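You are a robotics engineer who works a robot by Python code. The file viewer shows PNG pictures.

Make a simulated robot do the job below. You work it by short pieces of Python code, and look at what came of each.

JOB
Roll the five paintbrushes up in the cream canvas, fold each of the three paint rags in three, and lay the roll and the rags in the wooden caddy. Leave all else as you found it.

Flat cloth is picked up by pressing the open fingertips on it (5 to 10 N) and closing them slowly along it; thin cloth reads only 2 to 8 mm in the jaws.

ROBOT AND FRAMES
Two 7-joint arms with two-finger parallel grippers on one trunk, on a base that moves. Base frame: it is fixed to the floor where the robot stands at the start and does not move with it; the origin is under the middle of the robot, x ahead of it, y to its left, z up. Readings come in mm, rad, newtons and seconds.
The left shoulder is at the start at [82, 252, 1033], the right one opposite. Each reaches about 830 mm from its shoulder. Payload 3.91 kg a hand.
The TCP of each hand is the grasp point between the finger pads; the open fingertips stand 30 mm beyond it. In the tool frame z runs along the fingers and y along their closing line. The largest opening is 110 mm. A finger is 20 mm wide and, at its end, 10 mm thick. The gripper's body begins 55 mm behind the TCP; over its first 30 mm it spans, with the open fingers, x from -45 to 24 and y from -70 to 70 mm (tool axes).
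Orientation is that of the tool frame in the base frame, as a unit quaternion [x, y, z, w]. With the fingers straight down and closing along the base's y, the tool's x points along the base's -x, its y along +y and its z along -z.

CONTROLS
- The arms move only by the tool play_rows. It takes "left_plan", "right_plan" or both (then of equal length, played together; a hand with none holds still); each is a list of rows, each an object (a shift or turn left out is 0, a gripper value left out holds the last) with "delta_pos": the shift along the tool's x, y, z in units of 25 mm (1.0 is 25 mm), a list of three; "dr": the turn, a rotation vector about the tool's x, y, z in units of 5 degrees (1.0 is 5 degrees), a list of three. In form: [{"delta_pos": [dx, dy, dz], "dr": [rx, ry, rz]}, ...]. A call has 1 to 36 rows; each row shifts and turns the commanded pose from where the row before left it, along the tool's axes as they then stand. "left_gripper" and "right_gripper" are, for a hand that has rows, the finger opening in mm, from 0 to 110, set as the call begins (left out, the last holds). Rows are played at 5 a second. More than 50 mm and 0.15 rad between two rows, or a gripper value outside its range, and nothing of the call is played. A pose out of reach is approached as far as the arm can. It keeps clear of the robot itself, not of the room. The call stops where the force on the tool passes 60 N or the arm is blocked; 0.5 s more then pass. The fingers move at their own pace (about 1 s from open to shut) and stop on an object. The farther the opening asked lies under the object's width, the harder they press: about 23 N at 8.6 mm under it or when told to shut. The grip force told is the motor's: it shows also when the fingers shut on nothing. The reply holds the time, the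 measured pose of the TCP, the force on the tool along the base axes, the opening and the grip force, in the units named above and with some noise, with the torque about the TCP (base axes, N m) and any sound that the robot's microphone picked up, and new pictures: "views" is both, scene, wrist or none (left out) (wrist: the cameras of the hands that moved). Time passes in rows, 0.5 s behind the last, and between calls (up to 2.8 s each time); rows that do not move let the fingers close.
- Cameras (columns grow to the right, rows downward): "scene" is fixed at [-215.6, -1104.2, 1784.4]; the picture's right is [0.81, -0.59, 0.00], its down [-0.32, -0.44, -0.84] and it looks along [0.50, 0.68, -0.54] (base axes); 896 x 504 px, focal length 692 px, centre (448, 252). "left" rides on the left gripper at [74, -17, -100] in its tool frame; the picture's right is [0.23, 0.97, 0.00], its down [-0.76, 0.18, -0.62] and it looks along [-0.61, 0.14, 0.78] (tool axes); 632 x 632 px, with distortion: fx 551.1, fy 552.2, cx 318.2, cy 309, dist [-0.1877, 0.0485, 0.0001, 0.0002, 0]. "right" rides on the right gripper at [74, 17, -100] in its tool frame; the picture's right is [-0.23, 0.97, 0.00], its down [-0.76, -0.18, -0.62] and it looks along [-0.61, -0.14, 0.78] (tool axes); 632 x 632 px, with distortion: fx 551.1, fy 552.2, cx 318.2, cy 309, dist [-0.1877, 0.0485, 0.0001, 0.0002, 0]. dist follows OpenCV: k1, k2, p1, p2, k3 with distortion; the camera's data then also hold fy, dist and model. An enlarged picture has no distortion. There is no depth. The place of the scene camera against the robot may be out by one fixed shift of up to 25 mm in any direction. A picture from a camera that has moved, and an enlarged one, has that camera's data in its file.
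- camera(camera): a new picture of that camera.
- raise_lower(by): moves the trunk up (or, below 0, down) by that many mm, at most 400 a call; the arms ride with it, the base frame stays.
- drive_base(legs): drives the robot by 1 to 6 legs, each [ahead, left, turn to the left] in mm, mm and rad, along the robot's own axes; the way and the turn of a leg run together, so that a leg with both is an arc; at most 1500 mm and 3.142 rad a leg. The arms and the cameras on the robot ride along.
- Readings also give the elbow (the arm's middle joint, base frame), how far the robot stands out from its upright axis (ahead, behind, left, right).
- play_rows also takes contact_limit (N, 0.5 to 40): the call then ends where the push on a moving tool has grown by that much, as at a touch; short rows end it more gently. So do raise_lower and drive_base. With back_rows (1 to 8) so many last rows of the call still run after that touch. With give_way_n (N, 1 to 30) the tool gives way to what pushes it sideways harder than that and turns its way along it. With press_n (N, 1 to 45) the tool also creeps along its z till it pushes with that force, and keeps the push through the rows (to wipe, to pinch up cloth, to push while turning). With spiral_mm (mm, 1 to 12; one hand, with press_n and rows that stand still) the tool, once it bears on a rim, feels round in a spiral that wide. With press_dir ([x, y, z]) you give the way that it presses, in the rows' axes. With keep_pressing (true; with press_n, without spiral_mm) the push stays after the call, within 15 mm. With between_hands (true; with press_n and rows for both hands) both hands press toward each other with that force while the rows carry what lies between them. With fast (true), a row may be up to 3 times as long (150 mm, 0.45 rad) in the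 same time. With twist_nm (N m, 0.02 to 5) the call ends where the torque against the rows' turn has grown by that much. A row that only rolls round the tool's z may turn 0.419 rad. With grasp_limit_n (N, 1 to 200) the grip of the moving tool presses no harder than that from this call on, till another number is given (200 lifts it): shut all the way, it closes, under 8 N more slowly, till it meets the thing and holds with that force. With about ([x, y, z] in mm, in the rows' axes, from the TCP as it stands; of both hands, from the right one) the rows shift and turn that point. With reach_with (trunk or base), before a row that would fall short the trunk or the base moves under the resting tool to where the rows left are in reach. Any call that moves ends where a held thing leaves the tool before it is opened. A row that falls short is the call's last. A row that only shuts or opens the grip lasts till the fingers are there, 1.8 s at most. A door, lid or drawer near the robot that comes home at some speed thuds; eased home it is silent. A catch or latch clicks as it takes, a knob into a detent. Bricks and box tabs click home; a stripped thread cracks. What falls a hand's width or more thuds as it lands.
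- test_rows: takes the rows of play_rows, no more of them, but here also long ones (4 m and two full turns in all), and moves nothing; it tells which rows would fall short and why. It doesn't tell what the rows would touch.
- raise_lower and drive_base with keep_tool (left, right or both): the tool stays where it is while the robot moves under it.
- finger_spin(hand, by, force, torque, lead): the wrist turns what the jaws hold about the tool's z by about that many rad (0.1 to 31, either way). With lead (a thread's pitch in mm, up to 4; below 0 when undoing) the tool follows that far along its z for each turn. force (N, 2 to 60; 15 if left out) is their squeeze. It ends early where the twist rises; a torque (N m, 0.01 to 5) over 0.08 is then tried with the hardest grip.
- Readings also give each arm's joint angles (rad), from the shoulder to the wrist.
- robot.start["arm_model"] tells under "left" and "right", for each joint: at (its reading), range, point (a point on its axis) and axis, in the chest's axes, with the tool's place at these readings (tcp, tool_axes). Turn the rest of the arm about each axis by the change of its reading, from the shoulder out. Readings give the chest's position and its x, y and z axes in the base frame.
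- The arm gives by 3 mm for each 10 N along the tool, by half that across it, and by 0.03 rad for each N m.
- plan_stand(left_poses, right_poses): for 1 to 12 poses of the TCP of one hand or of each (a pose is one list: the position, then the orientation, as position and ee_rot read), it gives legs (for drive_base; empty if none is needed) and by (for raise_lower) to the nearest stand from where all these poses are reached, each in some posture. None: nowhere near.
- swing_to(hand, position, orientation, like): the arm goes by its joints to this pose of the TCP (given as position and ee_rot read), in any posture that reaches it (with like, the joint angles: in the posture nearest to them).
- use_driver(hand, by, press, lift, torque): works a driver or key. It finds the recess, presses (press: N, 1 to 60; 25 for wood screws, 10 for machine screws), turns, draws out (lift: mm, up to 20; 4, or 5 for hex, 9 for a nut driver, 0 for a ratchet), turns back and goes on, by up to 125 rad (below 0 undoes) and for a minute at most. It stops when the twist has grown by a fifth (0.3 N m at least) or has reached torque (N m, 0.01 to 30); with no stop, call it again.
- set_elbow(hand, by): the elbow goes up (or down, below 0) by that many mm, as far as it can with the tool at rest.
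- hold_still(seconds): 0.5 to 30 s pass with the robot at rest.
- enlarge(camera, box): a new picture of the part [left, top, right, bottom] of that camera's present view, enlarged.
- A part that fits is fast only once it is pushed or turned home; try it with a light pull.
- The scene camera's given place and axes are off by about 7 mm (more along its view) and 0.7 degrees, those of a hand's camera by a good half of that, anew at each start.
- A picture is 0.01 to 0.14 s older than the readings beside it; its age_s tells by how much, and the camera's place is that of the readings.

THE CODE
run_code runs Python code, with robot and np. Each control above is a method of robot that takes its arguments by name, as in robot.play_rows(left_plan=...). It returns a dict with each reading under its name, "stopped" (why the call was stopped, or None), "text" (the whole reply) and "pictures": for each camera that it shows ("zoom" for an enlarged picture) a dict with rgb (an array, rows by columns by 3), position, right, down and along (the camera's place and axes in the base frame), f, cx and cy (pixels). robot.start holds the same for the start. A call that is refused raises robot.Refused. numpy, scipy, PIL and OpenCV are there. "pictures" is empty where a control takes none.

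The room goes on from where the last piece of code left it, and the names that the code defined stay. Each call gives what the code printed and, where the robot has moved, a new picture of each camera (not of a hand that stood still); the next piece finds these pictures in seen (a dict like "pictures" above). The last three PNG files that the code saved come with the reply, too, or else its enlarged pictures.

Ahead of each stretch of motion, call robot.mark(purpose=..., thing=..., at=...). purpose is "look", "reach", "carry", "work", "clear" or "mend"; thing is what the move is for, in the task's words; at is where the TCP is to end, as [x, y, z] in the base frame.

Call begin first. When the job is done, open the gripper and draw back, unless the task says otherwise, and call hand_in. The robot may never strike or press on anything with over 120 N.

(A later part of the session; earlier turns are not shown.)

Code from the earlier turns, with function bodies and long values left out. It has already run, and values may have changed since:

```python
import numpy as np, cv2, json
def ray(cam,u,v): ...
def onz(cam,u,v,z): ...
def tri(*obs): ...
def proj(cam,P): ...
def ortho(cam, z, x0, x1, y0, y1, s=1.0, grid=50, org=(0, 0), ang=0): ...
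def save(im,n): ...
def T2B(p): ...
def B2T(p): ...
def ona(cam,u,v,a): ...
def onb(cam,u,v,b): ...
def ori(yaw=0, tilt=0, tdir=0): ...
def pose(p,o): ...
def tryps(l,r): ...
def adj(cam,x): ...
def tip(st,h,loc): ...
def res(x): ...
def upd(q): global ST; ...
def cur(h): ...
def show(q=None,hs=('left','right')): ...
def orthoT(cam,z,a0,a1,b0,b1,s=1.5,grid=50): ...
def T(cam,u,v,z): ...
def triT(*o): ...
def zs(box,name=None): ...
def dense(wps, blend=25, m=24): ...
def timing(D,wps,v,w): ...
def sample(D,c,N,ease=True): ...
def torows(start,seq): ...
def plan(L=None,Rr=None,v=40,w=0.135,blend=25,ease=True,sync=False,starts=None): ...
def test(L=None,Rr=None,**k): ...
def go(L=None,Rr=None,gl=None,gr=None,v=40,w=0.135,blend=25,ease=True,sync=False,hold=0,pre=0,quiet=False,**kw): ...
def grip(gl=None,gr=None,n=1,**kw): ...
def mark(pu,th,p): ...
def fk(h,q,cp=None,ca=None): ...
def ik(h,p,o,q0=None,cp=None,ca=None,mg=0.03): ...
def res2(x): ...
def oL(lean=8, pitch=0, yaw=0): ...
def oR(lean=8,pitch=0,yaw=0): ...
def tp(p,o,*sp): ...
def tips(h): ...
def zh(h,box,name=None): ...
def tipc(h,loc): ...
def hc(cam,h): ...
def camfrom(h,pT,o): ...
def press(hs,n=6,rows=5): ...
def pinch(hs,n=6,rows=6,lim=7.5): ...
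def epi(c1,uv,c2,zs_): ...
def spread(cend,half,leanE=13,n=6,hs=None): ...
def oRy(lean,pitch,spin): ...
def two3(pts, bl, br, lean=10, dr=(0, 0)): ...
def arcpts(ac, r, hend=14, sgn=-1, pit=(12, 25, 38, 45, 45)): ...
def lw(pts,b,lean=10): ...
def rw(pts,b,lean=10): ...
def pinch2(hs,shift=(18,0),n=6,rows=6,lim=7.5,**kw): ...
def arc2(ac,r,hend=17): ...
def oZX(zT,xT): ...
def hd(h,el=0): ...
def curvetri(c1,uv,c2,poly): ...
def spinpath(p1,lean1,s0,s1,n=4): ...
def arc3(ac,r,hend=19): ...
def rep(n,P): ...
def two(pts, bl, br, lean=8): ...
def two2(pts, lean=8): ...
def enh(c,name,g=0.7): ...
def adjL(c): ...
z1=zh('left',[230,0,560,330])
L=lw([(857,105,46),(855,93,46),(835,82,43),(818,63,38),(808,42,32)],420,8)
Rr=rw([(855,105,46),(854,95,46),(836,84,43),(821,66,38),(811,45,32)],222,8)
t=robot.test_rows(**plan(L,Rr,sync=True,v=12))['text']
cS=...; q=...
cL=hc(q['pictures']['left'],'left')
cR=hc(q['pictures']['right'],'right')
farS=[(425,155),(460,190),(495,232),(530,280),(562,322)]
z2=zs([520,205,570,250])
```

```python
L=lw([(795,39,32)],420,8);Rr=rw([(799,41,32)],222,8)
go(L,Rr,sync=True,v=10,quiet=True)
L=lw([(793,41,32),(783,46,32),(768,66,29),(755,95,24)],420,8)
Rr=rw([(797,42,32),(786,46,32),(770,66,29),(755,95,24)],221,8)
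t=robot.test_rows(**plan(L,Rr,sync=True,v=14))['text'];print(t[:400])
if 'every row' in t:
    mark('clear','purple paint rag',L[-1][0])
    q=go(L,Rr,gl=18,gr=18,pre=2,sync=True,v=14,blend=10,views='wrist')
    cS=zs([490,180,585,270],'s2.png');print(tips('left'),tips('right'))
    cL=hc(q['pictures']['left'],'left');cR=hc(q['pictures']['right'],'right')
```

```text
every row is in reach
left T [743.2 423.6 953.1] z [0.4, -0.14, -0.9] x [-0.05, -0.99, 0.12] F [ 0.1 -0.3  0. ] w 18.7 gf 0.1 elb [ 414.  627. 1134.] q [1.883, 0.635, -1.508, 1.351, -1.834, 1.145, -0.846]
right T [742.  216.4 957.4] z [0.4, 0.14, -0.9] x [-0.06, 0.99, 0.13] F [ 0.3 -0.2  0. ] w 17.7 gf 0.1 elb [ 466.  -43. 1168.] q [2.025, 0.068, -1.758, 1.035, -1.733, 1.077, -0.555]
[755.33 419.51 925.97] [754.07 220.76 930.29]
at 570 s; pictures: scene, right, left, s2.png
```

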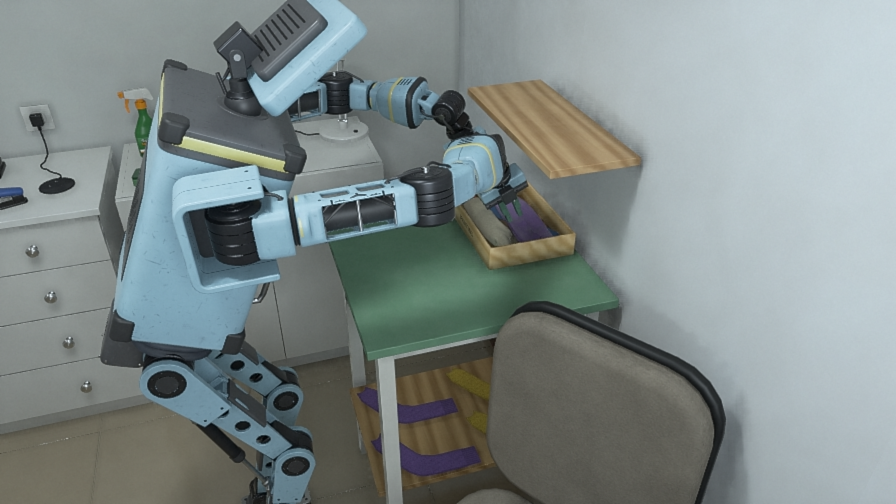

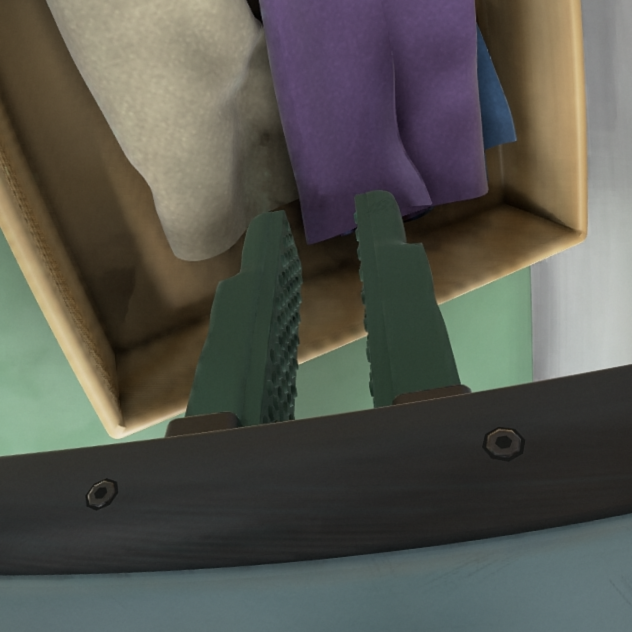

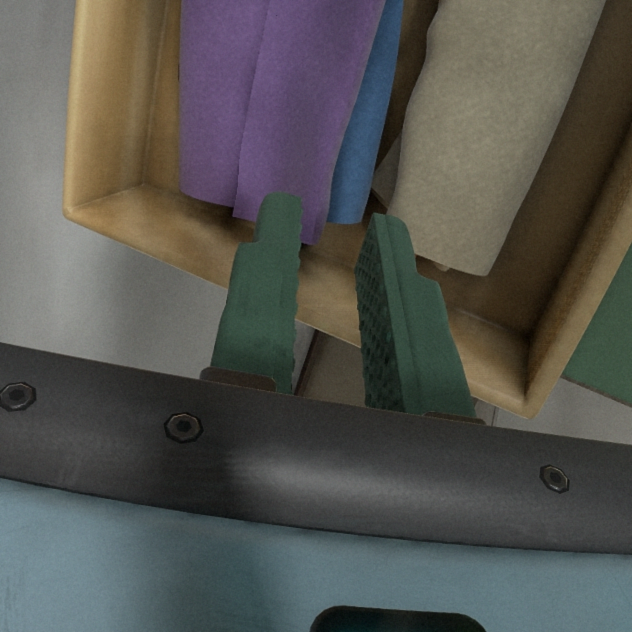

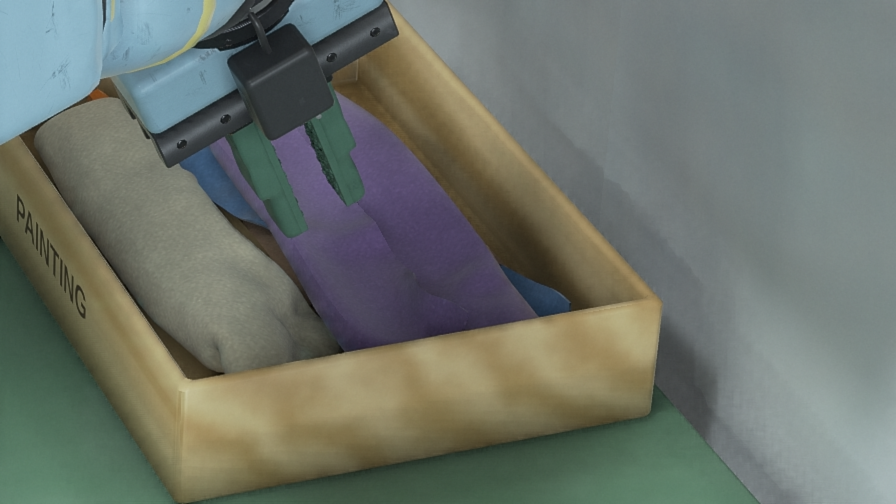

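```python
for z in (862,872,882):
    print(z,'L',[T(cL,*uv,z-4).tolist() for uv in [(320,243),(345,140),(385,0),(234,216),(268,0),(181,192),(181,0)]])
    print(z,'R',[T(cR,*uv,z).tolist() for uv in [(307,243),(285,120),(260,0),(430,208),(390,0),(487,192),(476,0)]])
farS=[(335,92),(375,117),(410,150),(450,200),(490,250),(515,285),(540,318)]
nearS=[(275,235),(300,285),(325,325),(345,350)]
edgeS=[(357,205),(380,232),(400,262),(417,290),(445,298),(465,320)]
for uv in [(484,150),(480,90),(477,40),(476,0)]: print('far',curvetri(cR,uv,cS,farS))
for uv in [(292,160),(280,100),(268,50),(260,0)]: print('near',curvetri(cR,uv,cS,nearS))
for uv in [(402,140),(394,80),(390,0)]: print('edge',curvetri(cR,uv,cS,edgeS))
z1=zh('left',[150,0,430,280]);enh(z1,'l.png',0.6)
z2=zh('right',[250,0,530,280]);enh(z2,'r.png',0.6)
```

```text
862 L [[778.1, 453.2, 858.0], [778.4, 409.3, 858.0], [776.8, 357.1, 858.0], [819.2, 455.7, 858.0], [821.5, 366.5, 858.0], [847.8, 453.8, 858.0], [860.6, 373.5, 858.0]]
862 R [[766.4, 191.7, 862.0], [770.1, 241.3, 862.0], [772.1, 284.4, 862.0], [824.5, 187.1, 862.0], [822.0, 274.2, 862.0], [855.3, 184.8, 862.0], [861.4, 267.5, 862.0]]
872 L [[775.0, 448.8, 868.0], [775.3, 407.1, 868.0], [773.8, 357.4, 868.0], [814.1, 451.1, 868.0], [816.3, 366.4, 868.0], [841.3, 449.3, 868.0], [853.5, 373.0, 868.0]]
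872 R [[763.7, 195.9, 872.0], [767.3, 243.1, 872.0], [769.1, 284.0, 872.0], [818.9, 191.6, 872.0], [816.6, 274.3, 872.0], [848.2, 189.4, 872.0], [853.9, 268.0, 872.0]]
882 L [[771.9, 444.4, 878.0], [772.2, 404.8, 878.0], [770.7, 357.7, 878.0], [809.0, 446.6, 878.0], [811.0, 366.3, 878.0], [834.7, 444.9, 878.0], [846.3, 372.5, 878.0]]
882 R [[761.0, 200.1, 882.0], [764.4, 244.8, 882.0], [766.2, 283.6, 882.0], [813.3, 196.0, 882.0], [811.1, 274.4, 882.0], [841.1, 193.9, 882.0], [846.5, 268.4, 882.0]]
far (array([785.1, 239.8, 961. ]), array([369., 113.]))
far (array([790.8, 251.6, 954. ]), array([369., 113.]))
far (array([797.6, 261.9, 946.2]), array([373., 116.]))
far (array([804.6, 270.9, 938.2]), array([378., 120.]))
near (array([769.5, 225.5, 859.7]), array([334., 336.]))
near (array([771.3, 248.4, 858. ]), array([318., 313.]))
near (array([770.5, 267.1, 861.9]), array([300., 285.]))
near (array([770.7, 284.2, 866.5]), array([286., 258.]))
edge (array([808.7, 224.2, 876.8]), array([420., 291.]))
edge (array([807.1, 247.4, 881.6]), array([396., 256.]))
edge (array([825.9, 274.1, 854.9]), array([406., 272.]))
at 570 s; pictures: l.png, r.png
```

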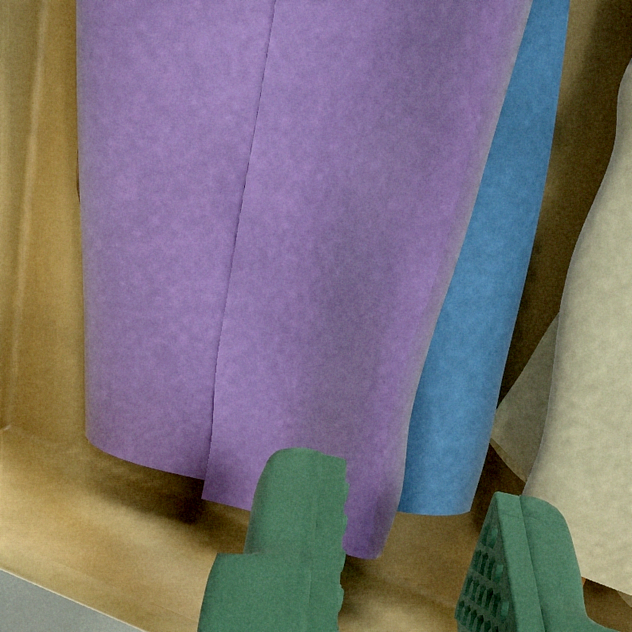

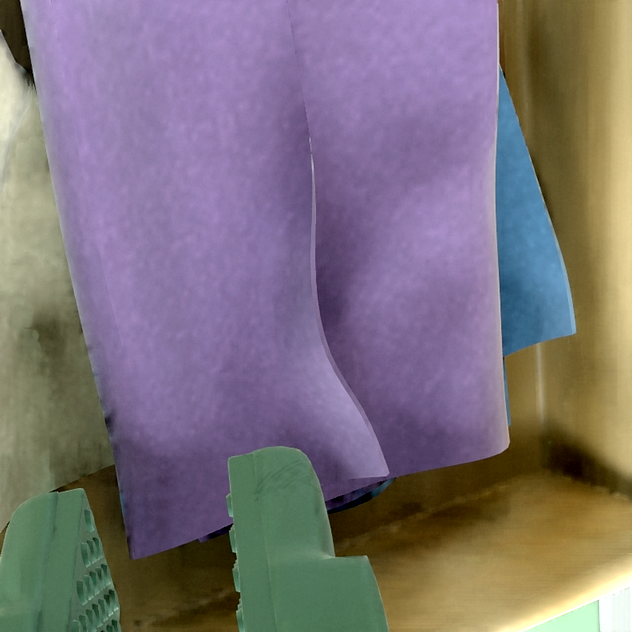

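```python
def tangent_circle(r1,r2,r):
    # centre (a,z) of a circle of radius r lying under/near both silhouette planes, in the a-z section
    pass
for uv in farS:
    print(uv,[ona(cS,*uv,a).round().tolist() for a in (840,848,855)])
print('edge',triT((cR,430,208),(cS,465,320)))
z2=zs([505,185,570,245]);enh(z2,'s1.png',0.7)
```

```text
(335, 92) [[840.0, 394.0, 883.0], [848.0, 412.0, 873.0], [855.0, 427.0, 864.0]]
(375, 117) [[840.0, 349.0, 894.0], [848.0, 365.0, 884.0], [855.0, 380.0, 875.0]]
(410, 150) [[840.0, 309.0, 897.0], [848.0, 325.0, 887.0], [855.0, 340.0, 878.0]]
(450, 200) [[840.0, 265.0, 895.0], [848.0, 281.0, 885.0], [855.0, 294.0, 876.0]]
(490, 250) [[840.0, 222.0, 893.0], [848.0, 237.0, 883.0], [855.0, 251.0, 874.0]]
(515, 285) [[840.0, 196.0, 890.0], [848.0, 211.0, 880.0], [855.0, 224.0, 871.0]]
(540, 318) [[840.0, 171.0, 888.0], [848.0, 185.0, 878.0], [855.0, 198.0, 870.0]]
edge (array([816.1, 193.9, 877.8]), [0.4, 0.4])
at 570 s; pictures: s1.png
```

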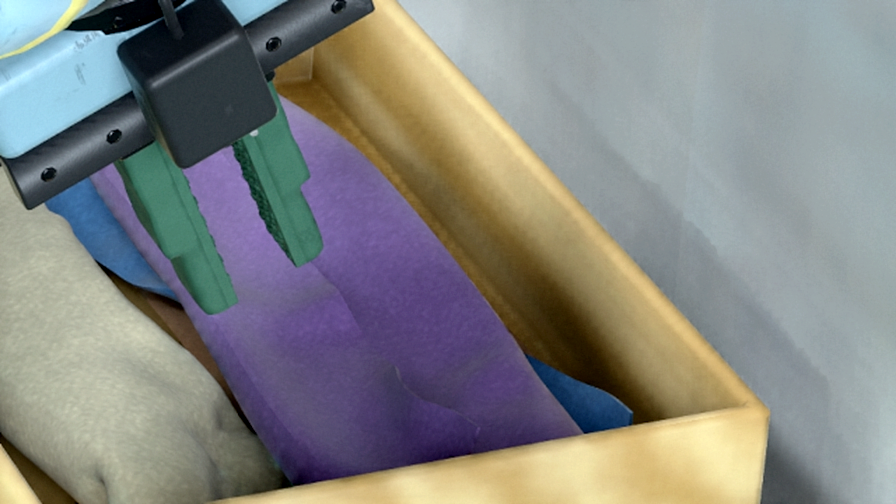

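```python
L=[tp((660,425,965),oL(8,18)),tp((520,430,985),oL(8,8))]
Rr=[tp((660,170,970),oR(8,18)),tp((480,50,990),oR(8,8))]
t=robot.test_rows(**plan(L,Rr,sync=True))['text'];print(t[:400])
if 'every row' in t:
    mark('clear','wooden caddy',L[-1][0])
    q=go(L,Rr,gl=70,gr=70,sync=True,blend=50,views='both')
    cS=zs([440,170,585,275],'s2.png')
    z2=zs([470,185,570,255]);enh(z2,'s1.png',0.8)
```

```text
every row is in reach
left T [ 516.4  434.8 1015. ] z [0.14, -0.13, -0.98] x [-0.02, -0.99, 0.13] F [ 0.1 -0.4  0. ] w 70.0 gf 0.1 elb [ 330.  722. 1168.] q [1.997, 1.019, -1.45, 2.135, -1.566, 1.492, -0.463]
right T [ 474.9   47.2 1020.2] z [0.14, 0.13, -0.98] x [-0.02, 0.99, 0.13] F [ 0.5 -0.3 -0.3] w 69.7 gf 0.1 elb [ 369. -276. 1231.] q [2.292, 0.831, -1.754, 2.265, -1.515, 1.319, -0.148]
at 573 s; pictures: scene, right, left, s2.png, s1.png
```

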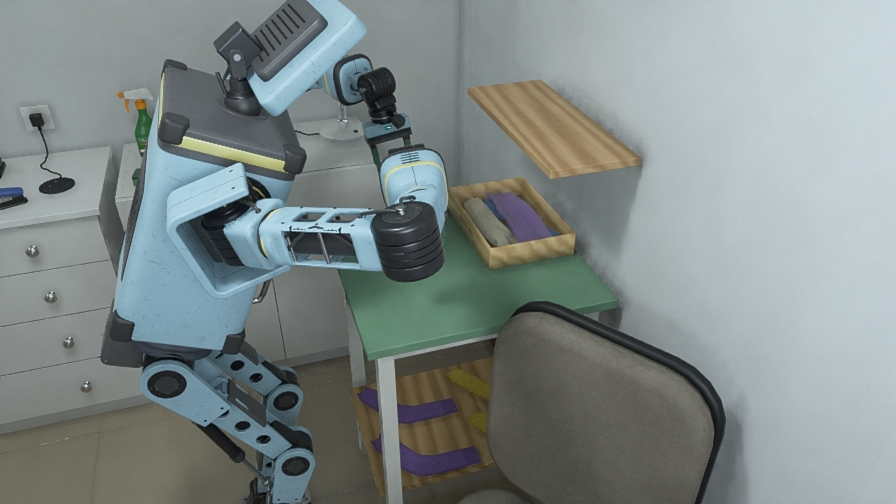

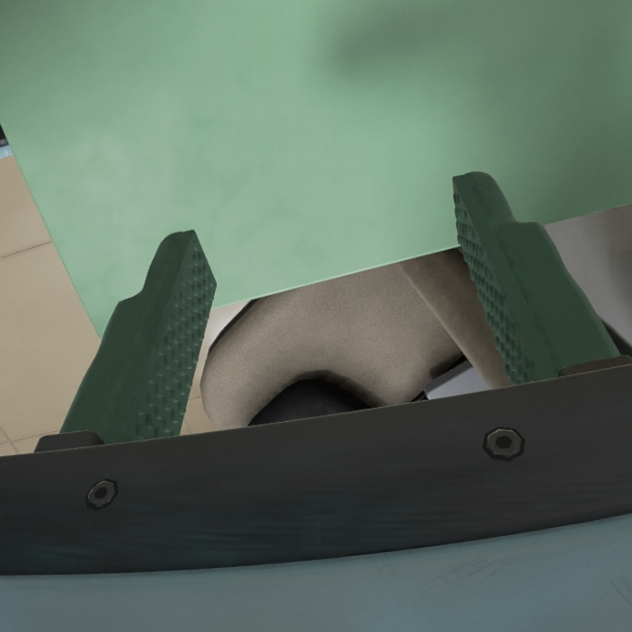

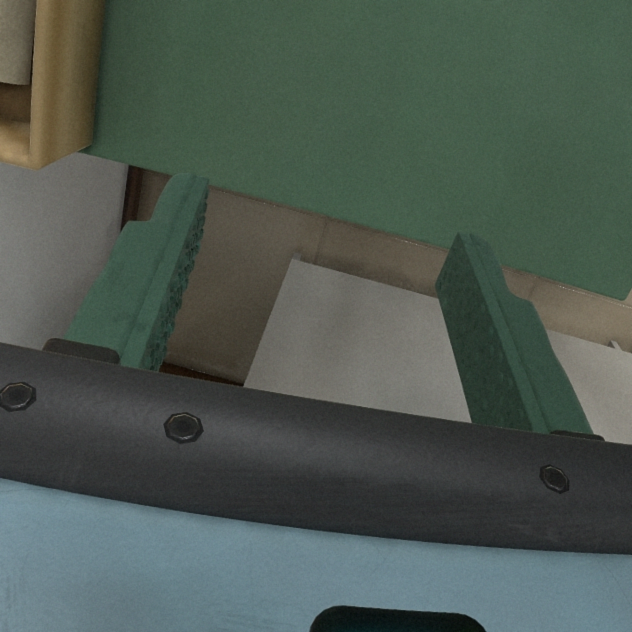

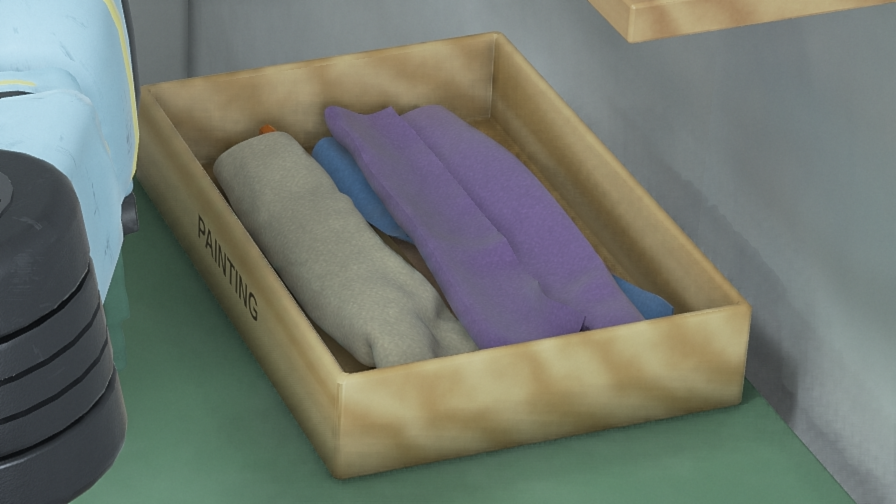

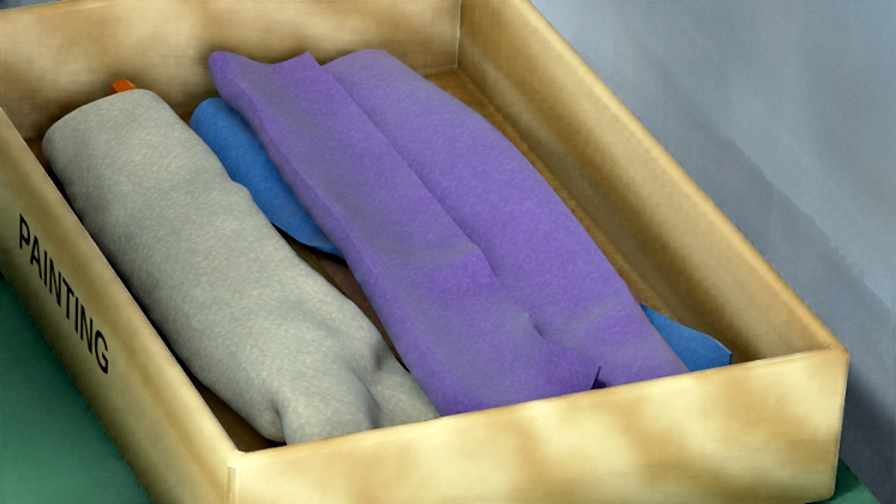

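```python
a0=robot.start['pictures']['scene']['rgb'];a1=robot.camera(camera='scene')['pictures']['scene']['rgb']
save(np.vstack([a0,a1]),'cmp.png')
```

```text
at 573 s; pictures: cmp.png
```

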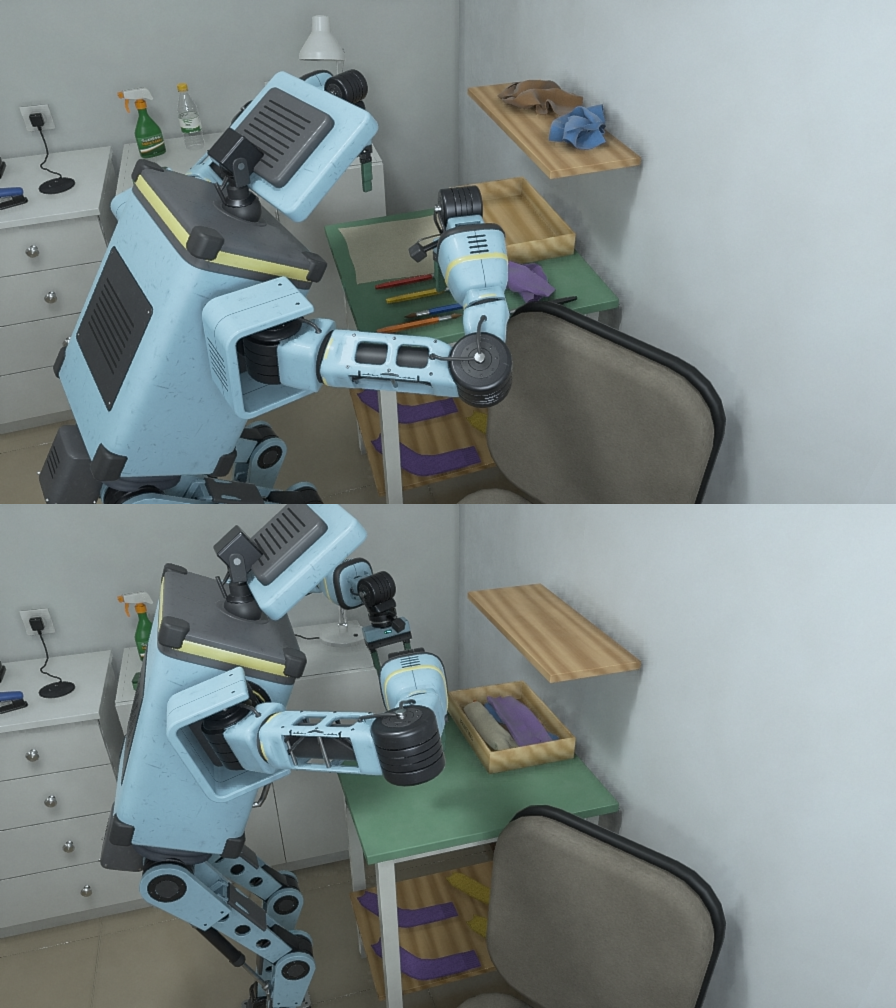

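Request:
hand_in()

```text
Handed in.
```

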